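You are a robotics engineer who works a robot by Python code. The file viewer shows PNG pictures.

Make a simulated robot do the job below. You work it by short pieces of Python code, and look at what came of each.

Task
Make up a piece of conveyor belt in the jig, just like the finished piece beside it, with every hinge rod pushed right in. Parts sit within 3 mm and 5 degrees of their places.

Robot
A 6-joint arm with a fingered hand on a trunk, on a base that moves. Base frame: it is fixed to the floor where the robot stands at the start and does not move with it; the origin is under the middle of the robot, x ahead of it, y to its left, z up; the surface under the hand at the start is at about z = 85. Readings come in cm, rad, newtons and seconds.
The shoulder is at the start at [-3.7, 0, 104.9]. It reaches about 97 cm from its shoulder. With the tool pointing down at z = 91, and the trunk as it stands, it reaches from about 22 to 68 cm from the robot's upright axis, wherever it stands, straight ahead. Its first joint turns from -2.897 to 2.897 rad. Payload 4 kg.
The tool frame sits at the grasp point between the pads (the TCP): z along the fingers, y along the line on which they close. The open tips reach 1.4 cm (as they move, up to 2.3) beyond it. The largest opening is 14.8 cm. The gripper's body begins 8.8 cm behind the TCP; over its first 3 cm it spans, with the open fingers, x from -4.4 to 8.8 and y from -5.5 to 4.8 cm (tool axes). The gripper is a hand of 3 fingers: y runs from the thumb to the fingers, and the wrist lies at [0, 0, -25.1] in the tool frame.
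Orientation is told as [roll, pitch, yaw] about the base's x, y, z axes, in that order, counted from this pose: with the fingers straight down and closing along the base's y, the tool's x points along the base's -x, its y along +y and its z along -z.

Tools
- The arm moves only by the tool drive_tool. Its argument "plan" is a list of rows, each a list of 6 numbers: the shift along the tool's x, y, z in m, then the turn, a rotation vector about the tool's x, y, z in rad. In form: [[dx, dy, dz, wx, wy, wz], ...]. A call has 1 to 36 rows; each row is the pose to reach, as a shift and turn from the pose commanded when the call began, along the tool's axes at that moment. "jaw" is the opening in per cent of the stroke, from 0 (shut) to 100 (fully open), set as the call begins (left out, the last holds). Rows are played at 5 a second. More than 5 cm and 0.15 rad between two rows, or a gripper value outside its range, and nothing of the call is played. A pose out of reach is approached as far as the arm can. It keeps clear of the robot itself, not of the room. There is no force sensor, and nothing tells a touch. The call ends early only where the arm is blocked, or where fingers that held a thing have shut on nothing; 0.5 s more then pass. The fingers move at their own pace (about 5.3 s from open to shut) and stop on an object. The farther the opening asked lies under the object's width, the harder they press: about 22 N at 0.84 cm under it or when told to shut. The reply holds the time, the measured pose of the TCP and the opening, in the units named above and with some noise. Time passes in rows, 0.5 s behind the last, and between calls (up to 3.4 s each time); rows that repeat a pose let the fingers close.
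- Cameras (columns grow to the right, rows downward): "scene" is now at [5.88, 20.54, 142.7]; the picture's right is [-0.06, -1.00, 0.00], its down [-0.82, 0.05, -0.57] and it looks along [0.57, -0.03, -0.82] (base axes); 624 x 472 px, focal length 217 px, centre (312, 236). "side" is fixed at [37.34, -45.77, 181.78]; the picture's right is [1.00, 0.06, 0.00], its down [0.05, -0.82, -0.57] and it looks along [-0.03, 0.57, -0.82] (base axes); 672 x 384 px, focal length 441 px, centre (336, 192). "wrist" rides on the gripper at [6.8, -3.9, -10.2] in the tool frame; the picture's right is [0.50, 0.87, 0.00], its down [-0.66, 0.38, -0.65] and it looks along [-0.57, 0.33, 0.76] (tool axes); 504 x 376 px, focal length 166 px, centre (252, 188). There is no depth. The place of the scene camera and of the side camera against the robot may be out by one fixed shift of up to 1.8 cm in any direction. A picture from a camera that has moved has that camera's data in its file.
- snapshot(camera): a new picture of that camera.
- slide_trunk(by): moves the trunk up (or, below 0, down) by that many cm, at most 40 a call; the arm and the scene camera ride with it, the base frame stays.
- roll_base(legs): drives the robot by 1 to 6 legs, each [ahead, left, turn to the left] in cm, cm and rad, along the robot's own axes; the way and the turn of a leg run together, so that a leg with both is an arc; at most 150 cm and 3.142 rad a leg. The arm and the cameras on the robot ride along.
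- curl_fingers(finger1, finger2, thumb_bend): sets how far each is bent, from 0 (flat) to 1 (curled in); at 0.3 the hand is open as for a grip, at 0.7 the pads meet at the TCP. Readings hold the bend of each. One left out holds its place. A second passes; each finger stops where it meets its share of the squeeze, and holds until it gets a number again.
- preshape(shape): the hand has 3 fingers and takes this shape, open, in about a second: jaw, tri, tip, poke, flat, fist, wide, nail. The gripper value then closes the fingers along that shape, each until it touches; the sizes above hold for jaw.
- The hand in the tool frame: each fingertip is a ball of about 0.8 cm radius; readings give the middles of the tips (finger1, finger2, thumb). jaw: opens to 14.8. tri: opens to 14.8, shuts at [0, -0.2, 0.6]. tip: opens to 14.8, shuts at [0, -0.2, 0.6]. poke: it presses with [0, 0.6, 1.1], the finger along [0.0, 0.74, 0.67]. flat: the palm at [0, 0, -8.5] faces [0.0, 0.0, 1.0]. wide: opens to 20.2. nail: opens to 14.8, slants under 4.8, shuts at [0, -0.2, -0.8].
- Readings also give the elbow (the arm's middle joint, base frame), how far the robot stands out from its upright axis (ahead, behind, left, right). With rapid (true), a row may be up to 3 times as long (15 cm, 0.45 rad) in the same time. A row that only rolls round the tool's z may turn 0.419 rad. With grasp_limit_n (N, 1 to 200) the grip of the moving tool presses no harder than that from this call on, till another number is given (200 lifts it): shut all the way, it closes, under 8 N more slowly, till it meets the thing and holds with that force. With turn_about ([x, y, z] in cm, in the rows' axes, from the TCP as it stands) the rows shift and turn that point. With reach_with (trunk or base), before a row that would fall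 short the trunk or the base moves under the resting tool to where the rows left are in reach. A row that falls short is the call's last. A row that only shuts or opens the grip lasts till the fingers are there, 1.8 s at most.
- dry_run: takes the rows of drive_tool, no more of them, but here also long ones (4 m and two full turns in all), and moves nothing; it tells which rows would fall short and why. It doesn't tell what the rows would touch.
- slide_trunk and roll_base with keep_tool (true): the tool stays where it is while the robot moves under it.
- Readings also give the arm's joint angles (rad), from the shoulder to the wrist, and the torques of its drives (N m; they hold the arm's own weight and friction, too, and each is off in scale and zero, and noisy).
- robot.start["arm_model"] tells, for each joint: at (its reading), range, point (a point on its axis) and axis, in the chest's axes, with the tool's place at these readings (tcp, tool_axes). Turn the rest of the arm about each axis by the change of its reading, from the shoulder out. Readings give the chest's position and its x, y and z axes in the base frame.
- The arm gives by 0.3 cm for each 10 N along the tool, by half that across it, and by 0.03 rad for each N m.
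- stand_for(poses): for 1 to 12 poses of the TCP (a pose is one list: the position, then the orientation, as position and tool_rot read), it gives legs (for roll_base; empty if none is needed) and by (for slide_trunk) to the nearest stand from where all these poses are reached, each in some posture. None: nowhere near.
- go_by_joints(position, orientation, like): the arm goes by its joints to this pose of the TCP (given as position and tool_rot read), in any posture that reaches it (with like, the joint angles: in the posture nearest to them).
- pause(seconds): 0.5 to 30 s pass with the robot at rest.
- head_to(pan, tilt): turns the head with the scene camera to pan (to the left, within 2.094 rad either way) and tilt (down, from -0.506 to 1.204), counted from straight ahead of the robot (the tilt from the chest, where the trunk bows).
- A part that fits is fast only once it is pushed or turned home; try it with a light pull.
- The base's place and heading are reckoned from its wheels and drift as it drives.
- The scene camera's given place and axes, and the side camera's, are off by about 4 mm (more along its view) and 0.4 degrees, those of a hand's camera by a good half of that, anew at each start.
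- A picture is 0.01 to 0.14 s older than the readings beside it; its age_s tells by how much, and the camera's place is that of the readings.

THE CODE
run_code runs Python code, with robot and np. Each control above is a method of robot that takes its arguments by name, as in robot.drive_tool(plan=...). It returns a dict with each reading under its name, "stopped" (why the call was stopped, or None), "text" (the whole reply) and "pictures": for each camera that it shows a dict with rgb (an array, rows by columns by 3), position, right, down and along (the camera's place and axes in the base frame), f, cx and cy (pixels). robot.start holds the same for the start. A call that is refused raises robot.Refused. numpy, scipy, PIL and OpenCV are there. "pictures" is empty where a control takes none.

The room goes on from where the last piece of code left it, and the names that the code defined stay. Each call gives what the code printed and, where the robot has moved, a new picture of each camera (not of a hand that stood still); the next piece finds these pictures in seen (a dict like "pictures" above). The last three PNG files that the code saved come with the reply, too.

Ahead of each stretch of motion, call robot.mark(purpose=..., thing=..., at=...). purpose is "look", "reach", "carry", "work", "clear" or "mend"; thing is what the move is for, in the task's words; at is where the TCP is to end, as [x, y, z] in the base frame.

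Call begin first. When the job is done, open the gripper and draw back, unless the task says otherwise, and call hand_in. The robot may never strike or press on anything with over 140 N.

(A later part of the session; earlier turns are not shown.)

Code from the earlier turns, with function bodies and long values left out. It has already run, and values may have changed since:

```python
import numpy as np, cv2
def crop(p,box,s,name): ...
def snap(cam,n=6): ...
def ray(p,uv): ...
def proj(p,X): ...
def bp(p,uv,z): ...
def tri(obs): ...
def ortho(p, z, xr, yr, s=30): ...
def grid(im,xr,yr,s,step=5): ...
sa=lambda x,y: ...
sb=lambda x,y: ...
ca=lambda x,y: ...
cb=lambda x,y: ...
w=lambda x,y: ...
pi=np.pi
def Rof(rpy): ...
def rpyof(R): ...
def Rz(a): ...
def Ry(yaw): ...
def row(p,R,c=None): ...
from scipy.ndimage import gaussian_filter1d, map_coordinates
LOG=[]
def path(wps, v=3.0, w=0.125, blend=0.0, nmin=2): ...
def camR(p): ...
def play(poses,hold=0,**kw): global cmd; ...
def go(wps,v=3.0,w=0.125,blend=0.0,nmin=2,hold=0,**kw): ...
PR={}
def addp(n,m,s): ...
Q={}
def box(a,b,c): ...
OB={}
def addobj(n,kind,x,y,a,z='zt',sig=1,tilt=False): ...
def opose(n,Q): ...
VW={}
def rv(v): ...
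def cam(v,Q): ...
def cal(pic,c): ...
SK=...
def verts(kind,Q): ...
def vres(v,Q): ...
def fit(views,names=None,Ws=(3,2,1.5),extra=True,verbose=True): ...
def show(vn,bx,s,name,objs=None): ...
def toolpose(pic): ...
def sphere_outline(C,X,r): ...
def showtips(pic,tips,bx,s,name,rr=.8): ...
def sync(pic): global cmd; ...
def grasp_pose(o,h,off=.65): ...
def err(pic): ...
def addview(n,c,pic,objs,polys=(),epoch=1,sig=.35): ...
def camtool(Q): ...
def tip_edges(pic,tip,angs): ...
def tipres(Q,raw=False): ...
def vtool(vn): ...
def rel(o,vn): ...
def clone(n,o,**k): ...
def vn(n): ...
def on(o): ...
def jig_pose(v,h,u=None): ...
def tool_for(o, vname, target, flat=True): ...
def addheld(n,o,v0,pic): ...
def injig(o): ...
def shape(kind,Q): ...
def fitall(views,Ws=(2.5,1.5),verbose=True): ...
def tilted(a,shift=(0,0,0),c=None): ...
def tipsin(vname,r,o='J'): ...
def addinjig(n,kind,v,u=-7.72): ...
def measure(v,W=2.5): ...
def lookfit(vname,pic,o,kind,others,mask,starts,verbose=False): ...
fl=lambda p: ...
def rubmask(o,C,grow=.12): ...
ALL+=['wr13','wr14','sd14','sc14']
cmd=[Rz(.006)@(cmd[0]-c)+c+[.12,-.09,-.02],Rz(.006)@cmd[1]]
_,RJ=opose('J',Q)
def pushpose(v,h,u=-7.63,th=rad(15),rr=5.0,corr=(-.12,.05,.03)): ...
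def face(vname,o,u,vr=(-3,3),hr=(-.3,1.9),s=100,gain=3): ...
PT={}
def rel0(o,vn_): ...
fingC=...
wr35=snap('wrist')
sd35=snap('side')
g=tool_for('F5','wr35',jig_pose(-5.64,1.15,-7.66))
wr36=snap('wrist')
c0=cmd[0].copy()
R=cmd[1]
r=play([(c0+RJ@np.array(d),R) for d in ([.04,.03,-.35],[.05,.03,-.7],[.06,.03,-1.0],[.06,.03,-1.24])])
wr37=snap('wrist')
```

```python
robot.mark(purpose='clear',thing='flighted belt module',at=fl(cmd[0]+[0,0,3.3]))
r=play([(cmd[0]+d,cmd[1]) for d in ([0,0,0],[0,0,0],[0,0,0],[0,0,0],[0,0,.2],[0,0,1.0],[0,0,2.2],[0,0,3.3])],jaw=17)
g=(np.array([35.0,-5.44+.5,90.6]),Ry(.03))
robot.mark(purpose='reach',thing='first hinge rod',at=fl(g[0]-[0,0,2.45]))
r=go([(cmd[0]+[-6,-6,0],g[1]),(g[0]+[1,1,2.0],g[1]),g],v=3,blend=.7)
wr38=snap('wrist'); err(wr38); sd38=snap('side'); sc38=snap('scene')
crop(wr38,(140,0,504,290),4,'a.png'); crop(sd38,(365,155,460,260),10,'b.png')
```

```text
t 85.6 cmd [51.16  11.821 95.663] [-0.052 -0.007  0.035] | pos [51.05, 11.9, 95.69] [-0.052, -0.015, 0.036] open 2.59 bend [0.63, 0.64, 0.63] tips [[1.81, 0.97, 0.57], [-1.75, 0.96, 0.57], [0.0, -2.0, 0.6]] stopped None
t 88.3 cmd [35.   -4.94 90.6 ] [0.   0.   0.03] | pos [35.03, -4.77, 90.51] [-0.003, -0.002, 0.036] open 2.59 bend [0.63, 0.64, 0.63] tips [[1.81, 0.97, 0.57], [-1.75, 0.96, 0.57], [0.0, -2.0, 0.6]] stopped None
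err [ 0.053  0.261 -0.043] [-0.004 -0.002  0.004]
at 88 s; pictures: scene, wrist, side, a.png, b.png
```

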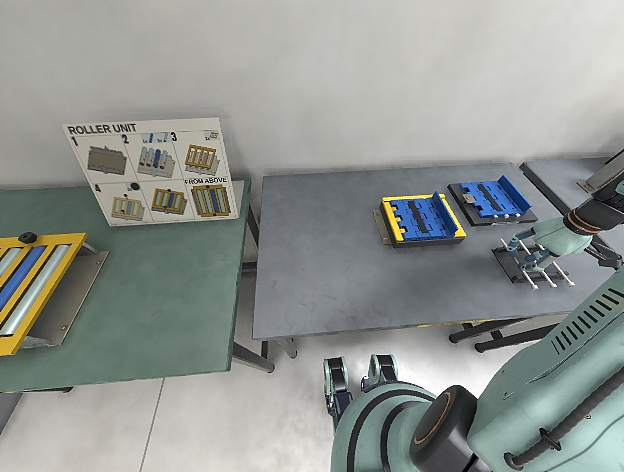

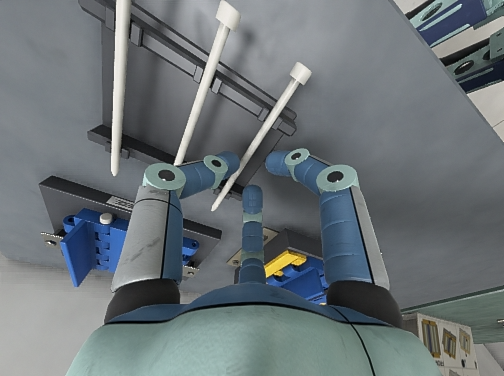

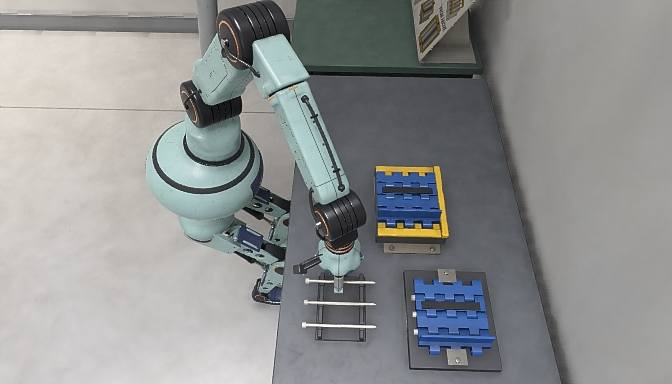

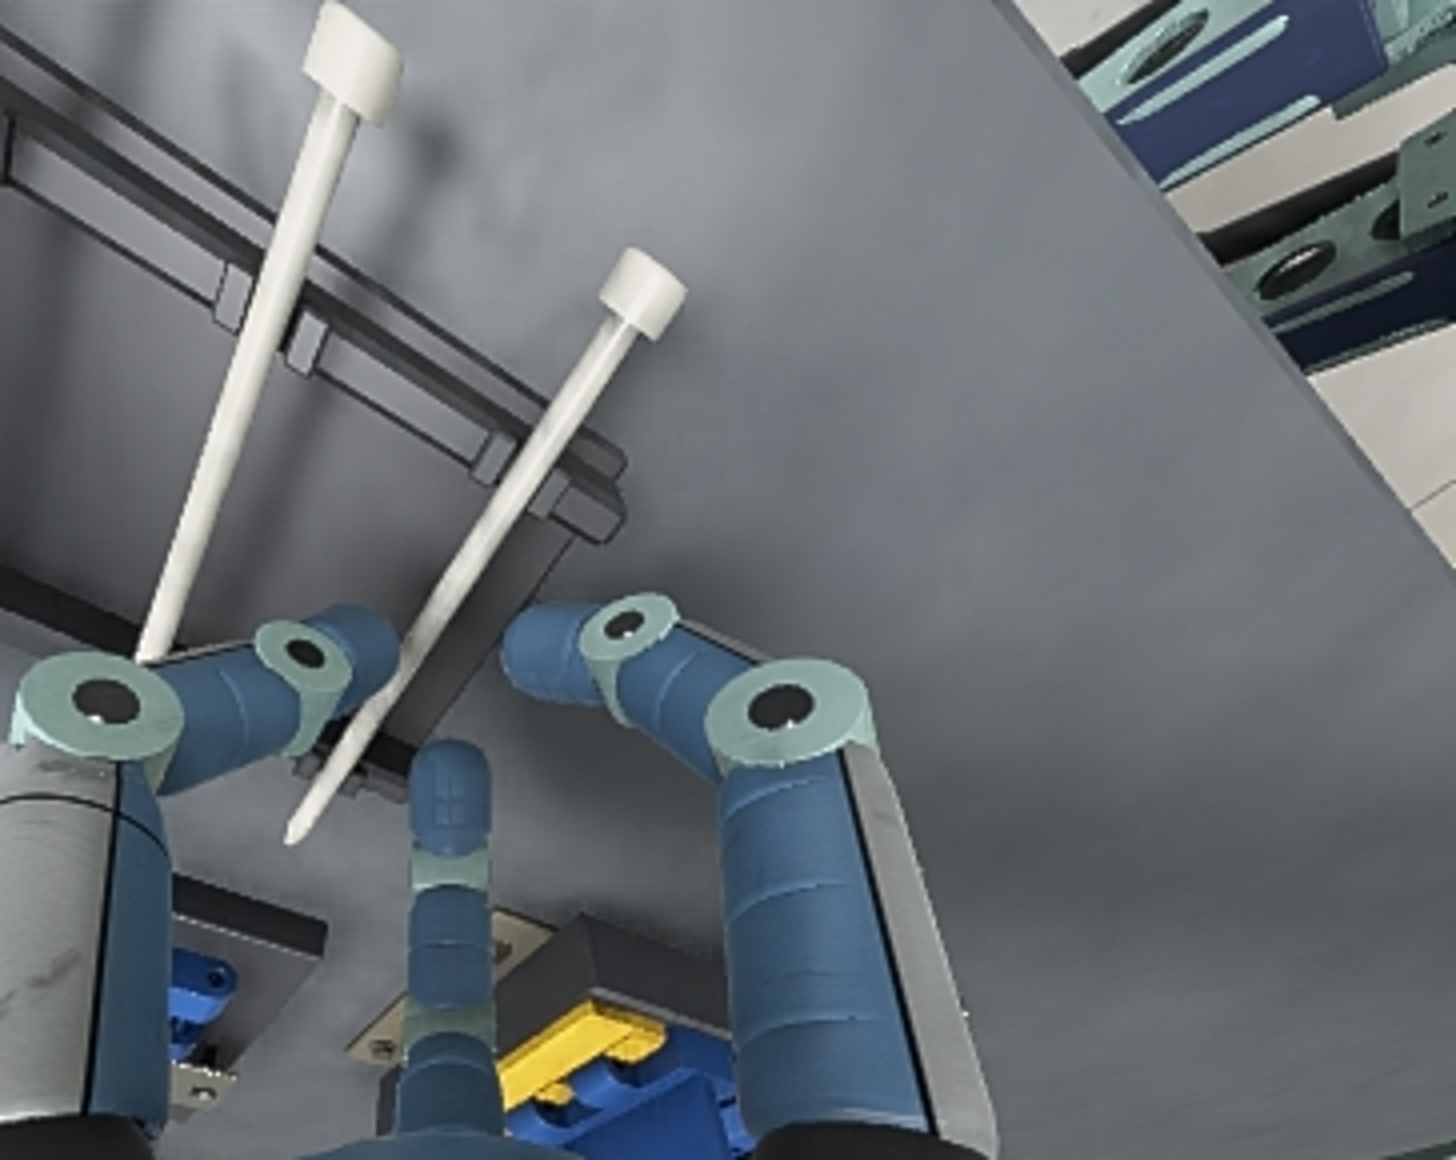

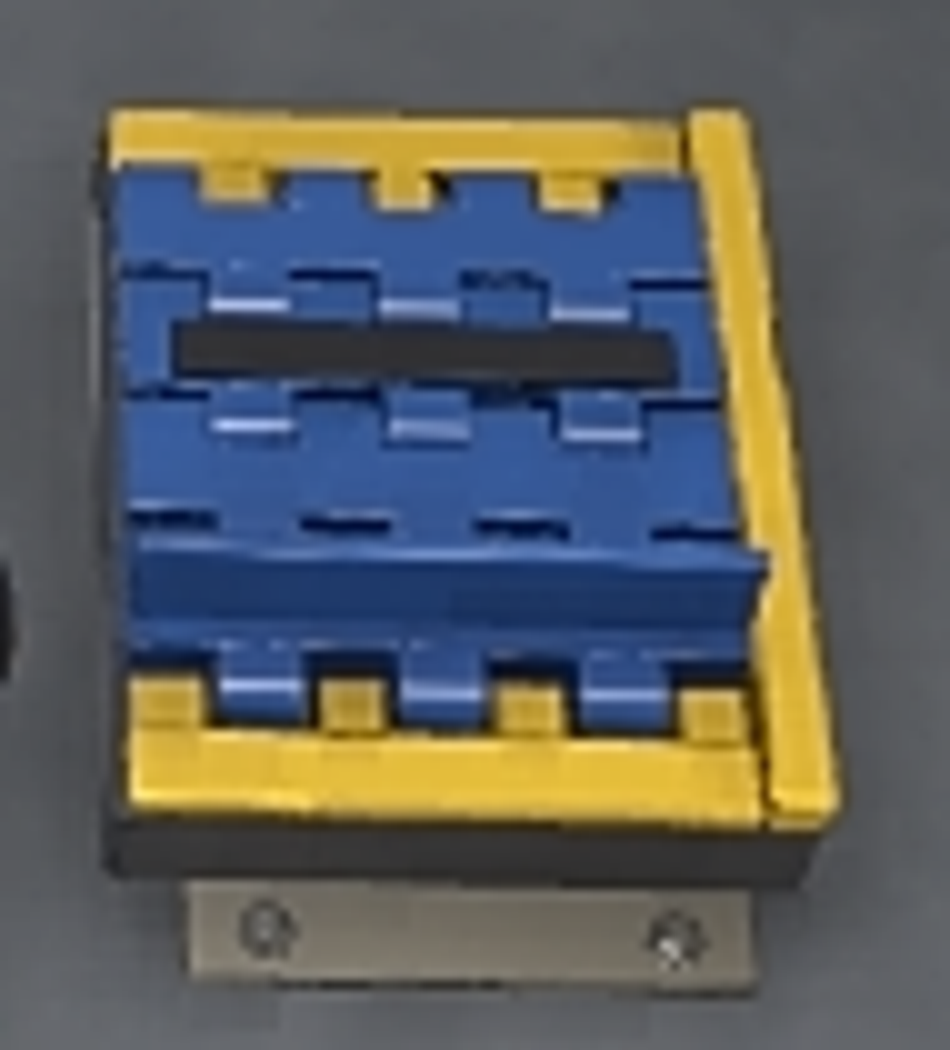

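```python
for n,m,s in [('rr',.3,.08),('rH',.6,.1),('rhl',.9,.2),('rL',15.0,.3),('rc',.7,.3),('rtip',.12,.06),('zr',87.7,.4)]: addp(n,m,s)
for c in 'wcs': addp(c+'biasw',0,.2)
SK['r']=('rr','rH','rhl','rL','rc','rtip')
_shape2=shape; th24=np.arange(24)*2*pi/24
def ring(x,r): return np.c_[np.full(24,x),r*np.cos(th24),r*np.sin(th24)]
def shape(kind,Q):
    if kind!='r': return _shape2(kind,Q)
    return [np.r_[ring(-Q['rhl'],Q['rH']),ring(0,Q['rH'])],np.r_[ring(-.05,Q['rr']),ring(Q['rL']-Q['rc'],Q['rr']),ring(Q['rL'],Q['rtip'])]]
def addrod(n,t,a,ry=None):
    addobj(n,'r',t[0],t[1],a,z='zr' if ry is None else t[2],tilt=ry is not None)
    if ry is not None: Q[n+'ry']=ry; PR[n+'rx']=(0,1e-5)
_measure=measure
def measure(v,W=2.5):
    objs=v['objs']; rods=[o for o in objs if OB[o][0]=='r']; C=cam(v,Q); H,Wd=v['mask'].shape; m0=v['mask']
    U=np.zeros((H*4,Wd*4),np.uint8); hulls={}
    for o in rods:
        t,R=opose(o,Q); off=0; hulls[o]=[]
        for V in shape('r',Q):
            X=V@R.T+t; uv=proj(C,X); h=cv2.convexHull(uv.astype(np.float32),returnPoints=False)[:,0]
            cv2.fillConvexPoly(U,np.int32(np.round((uv[h]*4-.5)*16)),1,shift=4); hulls[o].append((X,uv,h,off)); off+=len(V)
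    v['objs']=[o for o in objs if o not in rods]; v['mask']=m0|cv2.dilate(U[2::4,2::4].copy(),np.ones((3,3),np.uint8))
    _measure(v,W); v['objs']=objs; v['mask']=m0
    ch=np.asarray(v['pic']['rgb'][...,0],float); tj,Rj=opose('J',Q)
    for o in rods:
        rows=[]
        for X,uv,h,off in hulls[o]:
            cen=uv[h].mean(0); acc=0
            for i,j in zip(h,np.roll(h,-1)):
                d=uv[j]-uv[i]; l=np.linalg.norm(d); acc+=l
                if acc<1 or l<1e-3: continue
                acc=0; n=np.array([d[1],-d[0]])/l
                if n@(uv[i]-cen)<0:n=-n
                k=int(min(40,max(1,l/1.5)))
                for t in (np.arange(k)+.5)/k:
                    x=X[i]+t*(X[j]-X[i]); p=proj(C,x); xj=Rj.T@(x-tj)
                    if xj[0]>-15.45 and abs(xj[1])<9 and 0<xj[2]<1.5: continue
                    if not(6<p[0]<Wd-6 and 6<p[1]<H-6): continue
                    if any(U[int((p+e*n)[1]*4),int((p+e*n)[0]*4)] for e in (.7,1.5,2.5)): continue
                    if any(m0[int((p+e*n)[1]),int((p+e*n)[0])] for e in (-1,0,1.5)): continue
                    ss=np.arange(-W-2,W+2.01,.125); G=p+ss[:,None]*n-.5; f=map_coordinates(ch,[G[:,1],G[:,0]],order=1,mode='nearest')
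                    gdt=f[:-12]-f[12:]; gdt[np.abs(ss[6:-6])>W]=0; c=gdt.argmax()+6
                    if gdt.max()<25: continue
                    for it in range(2):
                        m=(f[max(c-9,0)]+f[min(c+9,len(f)-1)])/2; cr=np.where((f[:-1]>=m)&(f[1:]<m))[0]
                        if len(cr): c=cr[np.argmin(abs(cr-c))]
                    if not len(cr): continue
                    rows.append((i+off,j+off,t,n,p+n*(ss[c]+.125*(f[c]-m)/(f[c]-f[c+1]))))
        if rows: v['meas'].append((o,'w')+tuple(np.array(a) for a in zip(*rows)))
for i in (1,2,3):
    h,t=PT[f'rod{i}head'],PT[f'rod{i}tip']; addrod(f'R{i}',h+[.45,0,0],np.arctan2(*(t-h)[1::-1]))
fing17=[[(140,162),(198,157),(222,148),(242,154),(242,172),(218,192),(188,202),(186,300),(100,320)],[(240,182),(266,182),(268,290),(238,290)],[(263,152),(282,147),(306,145),(360,164),(402,320),(322,300),(315,199),(264,178)]]
RS=['R1','R2','R3']
addinjig('M4','f',-5.66,-7.68); MS=['M1','M2','M3','M4']
addview('wr38','w',wr38,RS+MS+['J'],fing17+[[(100,320),(180,300),(250,280),(330,298),(410,320),(410,376),(100,376)]]); VW['wr38']['skip']=MS
VW['sd14']['objs']=['M1','J']+RS; VW['sc14']['objs']=['M1','J']+RS; VW['wr1']['objs']=['A','F','J','R1','R2']; VW['wr4']['objs']=['A2','J']+RS; VW['wr2']['objs']=['A','J']+RS
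fit(['wr38'],vn('wr38')+sum([on(o) for o in RS],[]),Ws=(6,4,2),extra=False)
ALL+=['wr38']
fitall(ALL,Ws=(3,2,1.5))
rel0('R1','wr38'); tipsin('wr38',r,'R1'); print(vtool('wr38')[0]-cmd[0])
show('wr38',(90,0,340,230),5,'a.png')
```

```text
wr38 [('J', 15, 0.13), ('R1', 103, 0.51), ('R2', 74, 0.69), ('R3', 77, 0.65)]
R1x=28.435(0.049)  R1y=-5.589(0.042)  R1a=0.029(0.002)  R2x=28.592(0.050)  R2y=-10.740(0.050)  R2a=0.028(0.002)  R3x=28.764(0.068)  R3y=-15.777(0.060)  R3a=0.030(0.002)
wr0 [('A', 102, 0.39), ('F', 59, 0.2), ('J', 84, 0.13)]
wr1 [('A', 101, 0.37), ('F', 58, 0.19), ('J', 84, 0.15), ('R1', 83, 0.42), ('R2', 65, 0.39)]
wr2 [('A', 146, 0.39), ('J', 216, 0.18), ('R1', 60, 0.36), ('R2', 70, 0.39), ('R3', 74, 0.28)]
sc0 [('A', 48, 0.52), ('B', 14, 0.11), ('G', 16, 0.2), ('F', 36, 0.16), ('J', 57, 0.19)]
sc2 [('A', 22, 0.2), ('B', 15, 0.15), ('G', 15, 0.34), ('F', 42, 0.22), ('J', 116, 0.17)]
sd1 [('A', 38, 0.14), ('B', 40, 0.15), ('G', 34, 0.28), ('F', 23, 0.22), ('J', 174, 0.22)]
wr3 [('A2', 73, 0.21), ('J', 127, 0.28)]
sd3 [('A2', 31, 0.17), ('F', 23, 0.22), ('B', 40, 0.14), ('G', 34, 0.28)]
wr4 [('A2', 153, 0.27), ('J', 88, 0.26), ('R1', 56, 0.81), ('R2', 49, 0.73), ('R3', 38, 0.64)]
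wr7 [('A5', 122, 0.25), ('J', 262, 0.34), ('F', 92, 0.42)]
wr13 [('M1', 131, 0.35), ('J', 199, 0.35), ('F', 112, 0.3)]
wr14 [('G', 114, 0.26), ('B', 74, 0.21)]
sd14 [('M1', 52, 0.19), ('J', 145, 0.19), ('R1', 94, 0.18), ('R2', 93, 0.32), ('R3', 94, 0.17)]
sc14 [('M1', 28, 0.39), ('J', 79, 0.19), ('R1', 85, 0.3), ('R2', 85, 0.28), ('R3', 87, 0.33)]
wr38 [('J', 15, 0.13), ('R1', 103, 0.4), ('R2', 73, 0.37), ('R3', 79, 0.51)]
wp0=-0.052(0.016)  wr0=0.0006(0.0007)  wp1=-0.038(0.020)  wr1=-0.0006(0.0009)  wp2=-0.049(0.046)  wr2=-0.0042(0.0009)  wbiasb=-0.066(0.056)  wbiasy=0.210(0.059)  cp0=0.740(0.098)  cr0=-0.0019(0.0015)  cp1=0.747(0.113)  cr1=-0.0028(0.0013)  cp2=-0.101(0.098)  cr2=-0.0007(0.0012)  cbiasb=-0.039(0.036)  cbiasy=0.210(0.046)  sp0=-0.357(0.187)  sr0=0.0020(0.0012)  sp1=0.334(0.143)  sr1=-0.0019(0.0016)  sp2=-0.236(0.154)  sr2=-0.0026(0.0011)  sbiasb=-0.093(0.032)  sbiasy=0.147(0.052)  q=2.174(0.004)  kw=2.063(0.016)  hp=1.951(0.011)  T=1.474(0.020)  bh=1.048(0.008)  hl=7.578(0.012)  fw=0.343(0.025)  fh=4.360(0.027)  zt=85.032(0.049)  jtf=1.538(0.011)  jhf=1.233(0.021)  jcf=0.155(0.041)  jVi=8.496(0.017)  jVo=10.492(0.017)  jhe=0.755(0.059)  jLw=15.224(0.030)  jtw=2.018(0.032)  jVt=6.933(0.014)  jht=0.735(0.037)  jct=0.319(0.052)  ju0=-7.760(0.018)  ox=0.184(0.075)  oy=0.072(0.085)  oa=0.0033(0.0012)  Ax=28.975(0.031)  Ay=17.123(0.032)  Aa=1.521(0.002)  Bx=66.418(0.050)  By=47.644(0.050)  Ba=-0.022(0.003)  Gx=65.954(0.056)  Gy=62.808(0.058)  Ga=0.120(0.002)  Fx=37.688(0.034)  Fy=40.565(0.039)  Fa=-1.497(0.002)  Jx=58.778(0.036)  Jy=17.292(0.034)  Ja=0.031(0.001)  Jz=89.001(0.049)  A2x=30.838(0.033)  A2y=9.094(0.035)  A2a=1.517(0.002)  rt=0.877(0.010)  A5x=51.134(0.032)  A5y=21.047(0.034)  A5a=0.025(0.002)  A5z=90.838(0.055)  A5rx=-0.026(0.011)  A5ry=0.011(0.003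)  jce=0.217(0.069)  M1x=50.996(0.032)  M1y=22.834(0.031)  M1a=0.034(0.002)  M2x=51.117(1.000)  M2y=19.047(1.000)  M2a=0.031(0.100)  M3x=51.227(1.000)  M3y=15.199(1.000)  M3a=0.031(0.100)  rr=0.317(0.006)  rH=0.614(0.009)  rhl=0.857(0.013)  rL=15.058(0.052)  rc=0.702(0.092)  rtip=0.148(0.028)  zr=87.789(0.048)  wbiasw=-0.732(0.055)  cbiasw=-0.382(0.044)  sbiasw=-0.256(0.044)  R1x=28.361(0.042)  R1y=-5.615(0.042)  R1a=0.032(0.002)  R2x=28.524(0.045)  R2y=-10.753(0.047)  R2a=0.033(0.002)  R3x=28.703(0.057)  R3y=-15.743(0.053)  R3a=0.031(0.002)  M4x=51.297(1.000)  M4y=11.369(1.000)  M4a=0.031(0.100)
tcp in R1 [6.712 0.633 2.772] rot [-0.004 -0.002  0.002]
tips in R1 [[ 4.901  1.596  2.194]
 [ 8.461  1.594  2.202]
 [ 6.718 -1.37   2.181]]
[ 0.05   0.171 -0.039]
at 88 s; pictures: a.png
```

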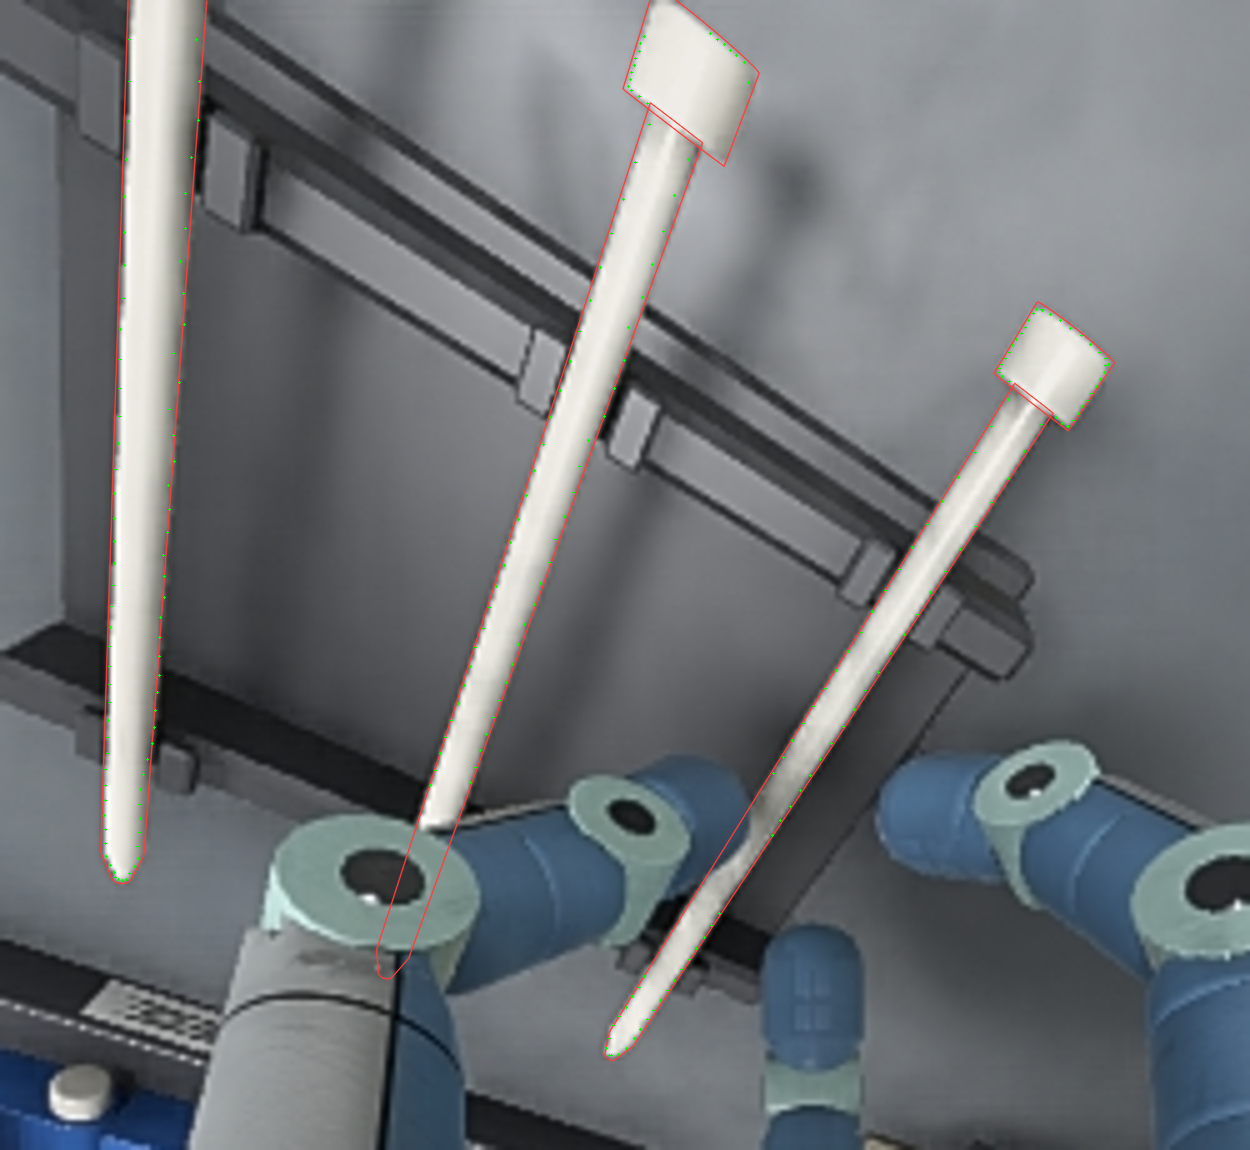

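```python
_,RJ=opose('J',Q)
for n,kd,v,u in (('M1','p',5.79,-7.62),('M2','p',2.02,-7.62),('M3','p',-1.81,-7.62),('M4','f',-5.66,-7.68)): addinjig(n,kd,v,u)
_,Rr=opose('R1',Q); c0=cmd[0].copy(); R=cmd[1]
r=play([(c0+Rr@np.array(d),R) for d in ([-.05,-.1,-.5],[-.1,-.17,-1.3],[-.1,-.2,-1.95],[-.1,-.22,-2.3])])
palm=[[(100,320),(180,300),(250,280),(330,298),(410,320),(410,376),(100,376)]]
wr39=snap('wrist',4); err(wr39)
addview('wr39','w',wr39,RS+MS+['J'],fing17+palm); VW['wr39']['skip']=MS
fit(['wr39'],vn('wr39'),Ws=(4,3,1.5),extra=False); rel0('R1','wr39'); tipsin('wr39',r,'R1')
```

```text
t 89.4 cmd [34.907 -5.163 88.3  ] [0.   0.   0.03] | pos [34.88, -5.0, 88.28] [-0.003, 0.0, 0.036] open 2.59 bend [0.63, 0.64, 0.63] tips [[1.81, 0.97, 0.57], [-1.75, 0.96, 0.57], [0.0, -2.0, 0.6]] stopped None
err [ 0.153  0.134 -0.069] [-0.002 -0.002  0.006]
wr39 [('J', 17, 0.14), ('R1', 117, 0.44), ('R2', 63, 0.37), ('R3', 79, 0.6)]

tcp in R1 [6.586 0.314 0.543] rot [-0.003 -0.001  0.003]
tips in R1 [[ 4.773  1.277 -0.031]
 [ 8.333  1.278 -0.029]
 [ 6.592 -1.688 -0.051]]
at 89 s; pictures: scene, wrist, side
```

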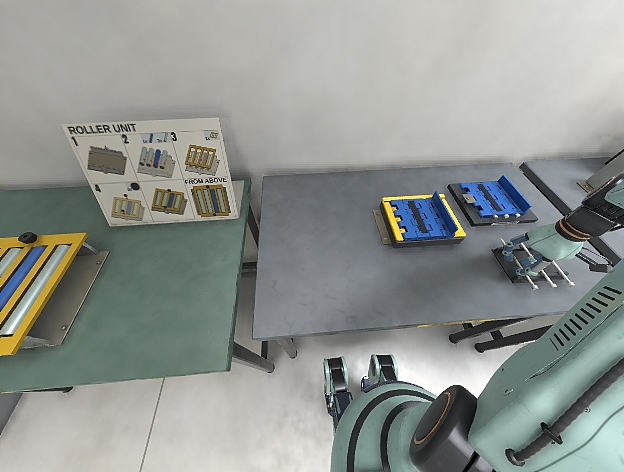

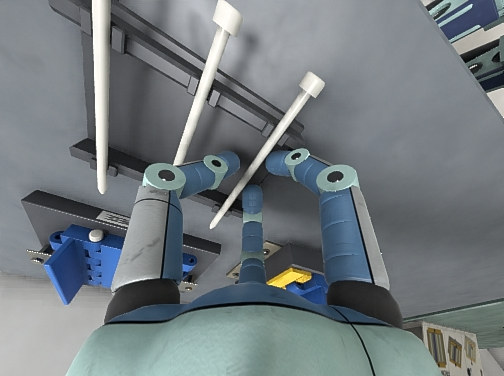

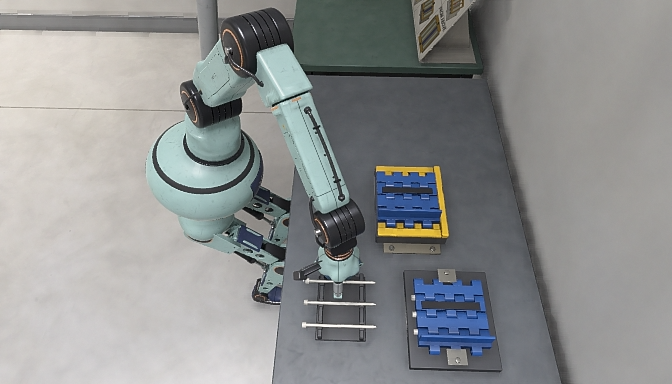

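```python
r=play([(cmd[0]+[0,.02,-.1],cmd[1])],jaw=0,grasp_limit_n=14)
gr1=[cmd[0].copy(),cmd[1].copy()]
wr40=snap('wrist'); err(wr40); sd40=snap('side')
addrod('H1',opose('R1',Q)[0],Q['R1a'],0.)
addview('wr40','w',wr40,['H1','R2','R3']+MS+['J'],fingC+palm); VW['wr40']['skip']=MS
fit(['wr40'],vn('wr40')+on('H1'),Ws=(4,3,1.5),extra=False); rel0('H1','wr40'); tipsin('wr40',r,'H1')
show('wr40',(170,40,350,240),6,'a.png')
```

```text
t 90.1 cmd [34.907 -5.143 88.2  ] [0.   0.   0.03] | pos [34.88, -5.02, 88.27] [-0.003, -0.002, 0.036] open 1.24 bend [0.67, 0.66, 0.67] tips [[1.15, 0.61, 0.61], [-1.44, 0.87, 0.62], [-0.04, -1.29, 0.63]] stopped None
err [0.161 0.093 0.022] [-0.003 -0.002  0.005]
wr40 [('J', 16, 0.15), ('H1', 100, 0.38), ('R2', 64, 0.41), ('R3', 78, 0.63)]
H1x=28.390(0.009)  H1y=-5.719(0.034)  H1a=0.036(0.003)  H1z=87.979(0.100)  H1rx=0.0000(0.0000)  H1ry=0.009(0.008)
tcp in H1 [6.566 0.367 0.4  ] rot [-0.004 -0.01  -0.001]
tips in H1 [[ 5.423  0.976 -0.224]
 [ 8.013  1.232 -0.209]
 [ 6.61  -0.926 -0.225]]
at 90 s; pictures: scene, wrist, side, a.png
```

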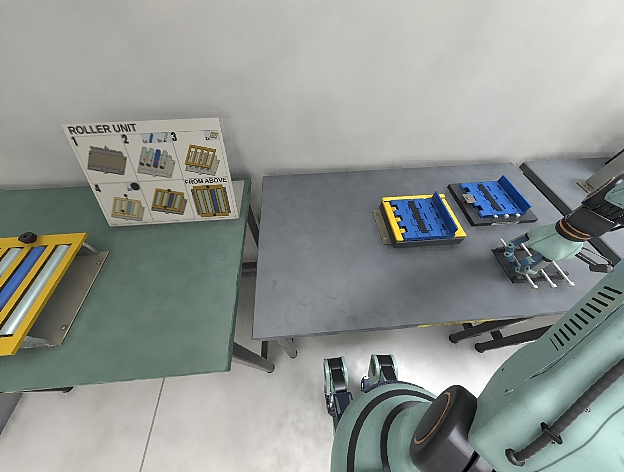

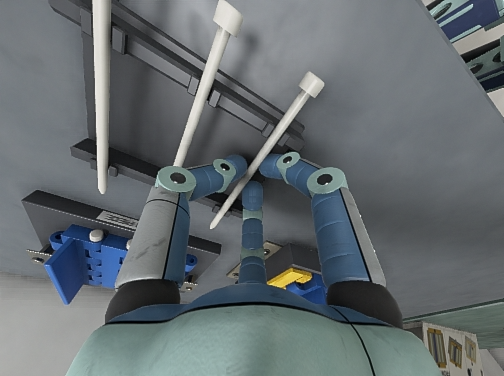

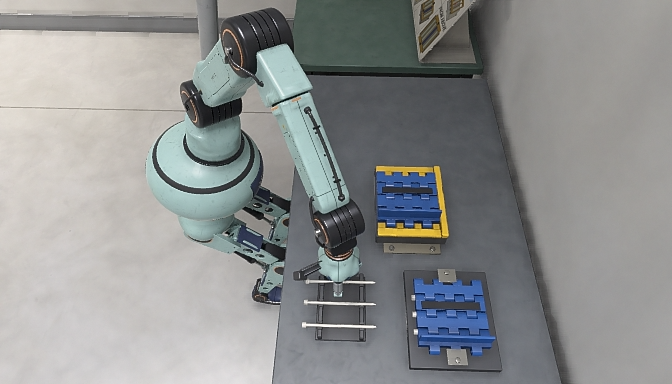

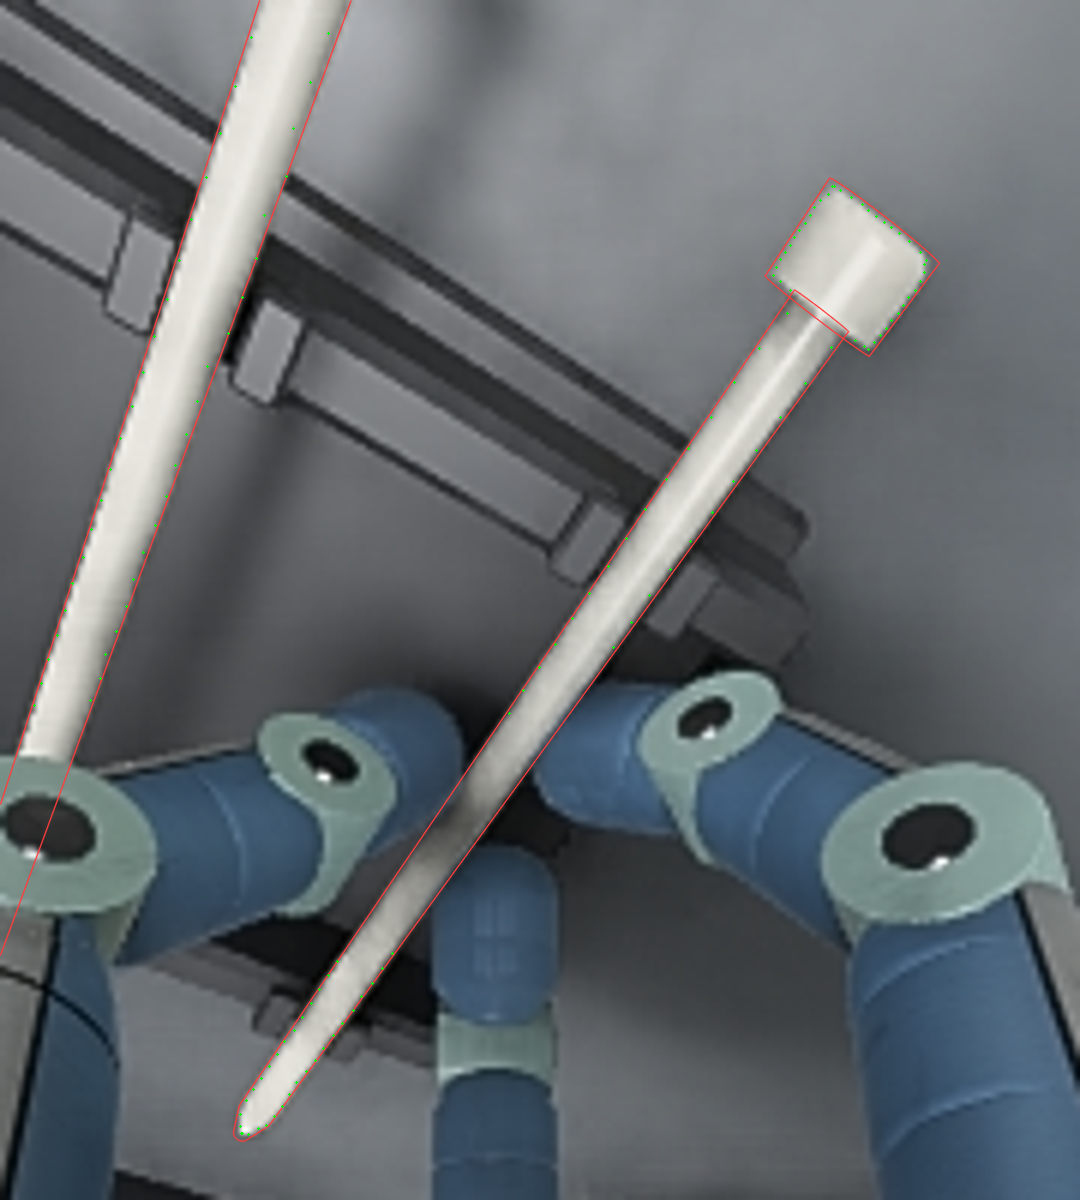

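```python
r=play([(cmd[0],cmd[1])],hold=1,jaw=0)
wr41=snap('wrist'); err(wr41)
addview('wr41','w',wr41,['H1','R2','R3']+MS+['J'],fingC+palm); VW['wr41']['skip']=MS
fit(['wr41'],vn('wr41')+on('H1'),Ws=(6,4,3,1.5),extra=False); rel0('H1','wr41'); tipsin('wr41',r,'H1')
show('wr41',(170,40,350,240),6,'a.png')
```

```text
t 91.0 cmd [34.907 -5.143 88.2  ] [0.   0.   0.03] | pos [34.88, -5.02, 88.27] [-0.003, -0.002, 0.036] open 0.69 bend [0.72, 0.71, 0.68] tips [[0.5, 0.21, 0.42], [-0.74, 0.22, 0.3], [-0.01, -0.77, 0.42]] stopped None
err [0.162 0.092 0.022] [-0.003 -0.002  0.005]
wr41 [('J', 16, 0.15), ('H1', 8, 0.35), ('R2', 64, 0.45), ('R3', 79, 0.71)]
H1x=28.445(0.024)  H1y=-6.189(0.088)  H1a=0.034(0.018)  H1z=89.096(0.210)  H1rx=0.0000(0.0000)  H1ry=-0.005(0.055)
tcp in H1 [ 6.527  0.843 -0.805] rot [-0.004  0.003  0.001]
tips in H1 [[ 6.026  1.051 -1.224]
 [ 7.266  1.062 -1.108]
 [ 6.536  0.072 -1.222]]
at 91 s; pictures: scene, wrist, side, a.png
```

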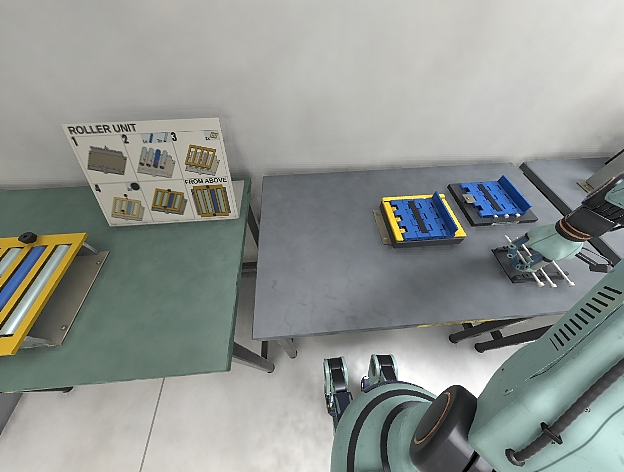

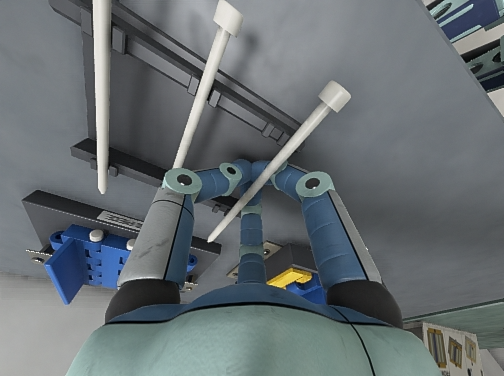

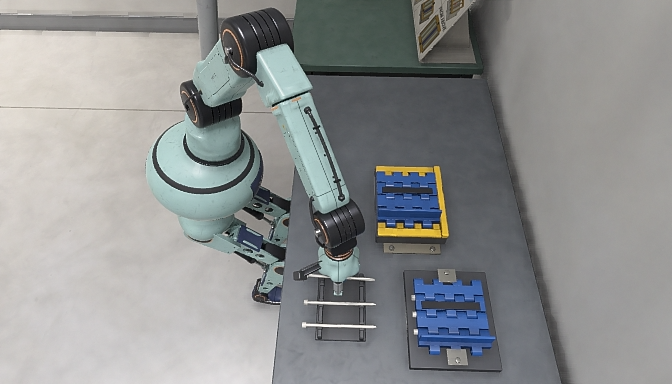

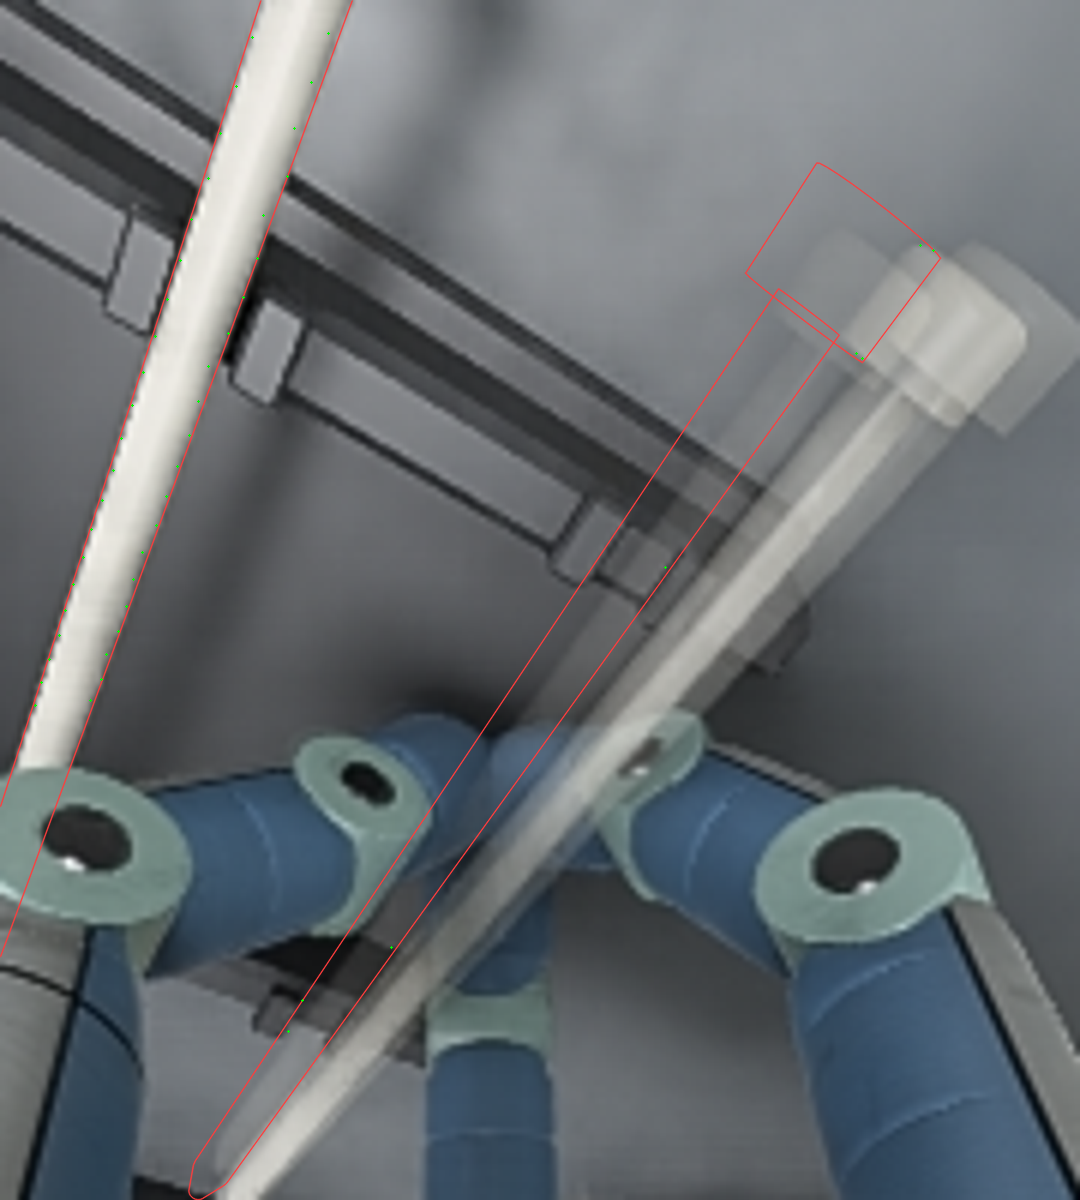

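```python
r=robot.pause(seconds=0.5); print(r['time'],r['fingertips'],r['opening'])
wr42=snap('wrist'); sd42=snap('side'); sc42=snap('scene')
crop(wr42,(170,40,370,260),6,'a.png'); crop(sd42,(285,250,395,350),10,'b.png'); crop(sc42,(480,215,600,305),10,'c.png')
```

```text
91.6 [[0.6, 0.36, 0.66], [-0.81, 0.43, 0.64], [0.02, -0.91, 0.69]] 0.0
at 92 s; pictures: scene, wrist, side, a.png, b.png, c.png
```

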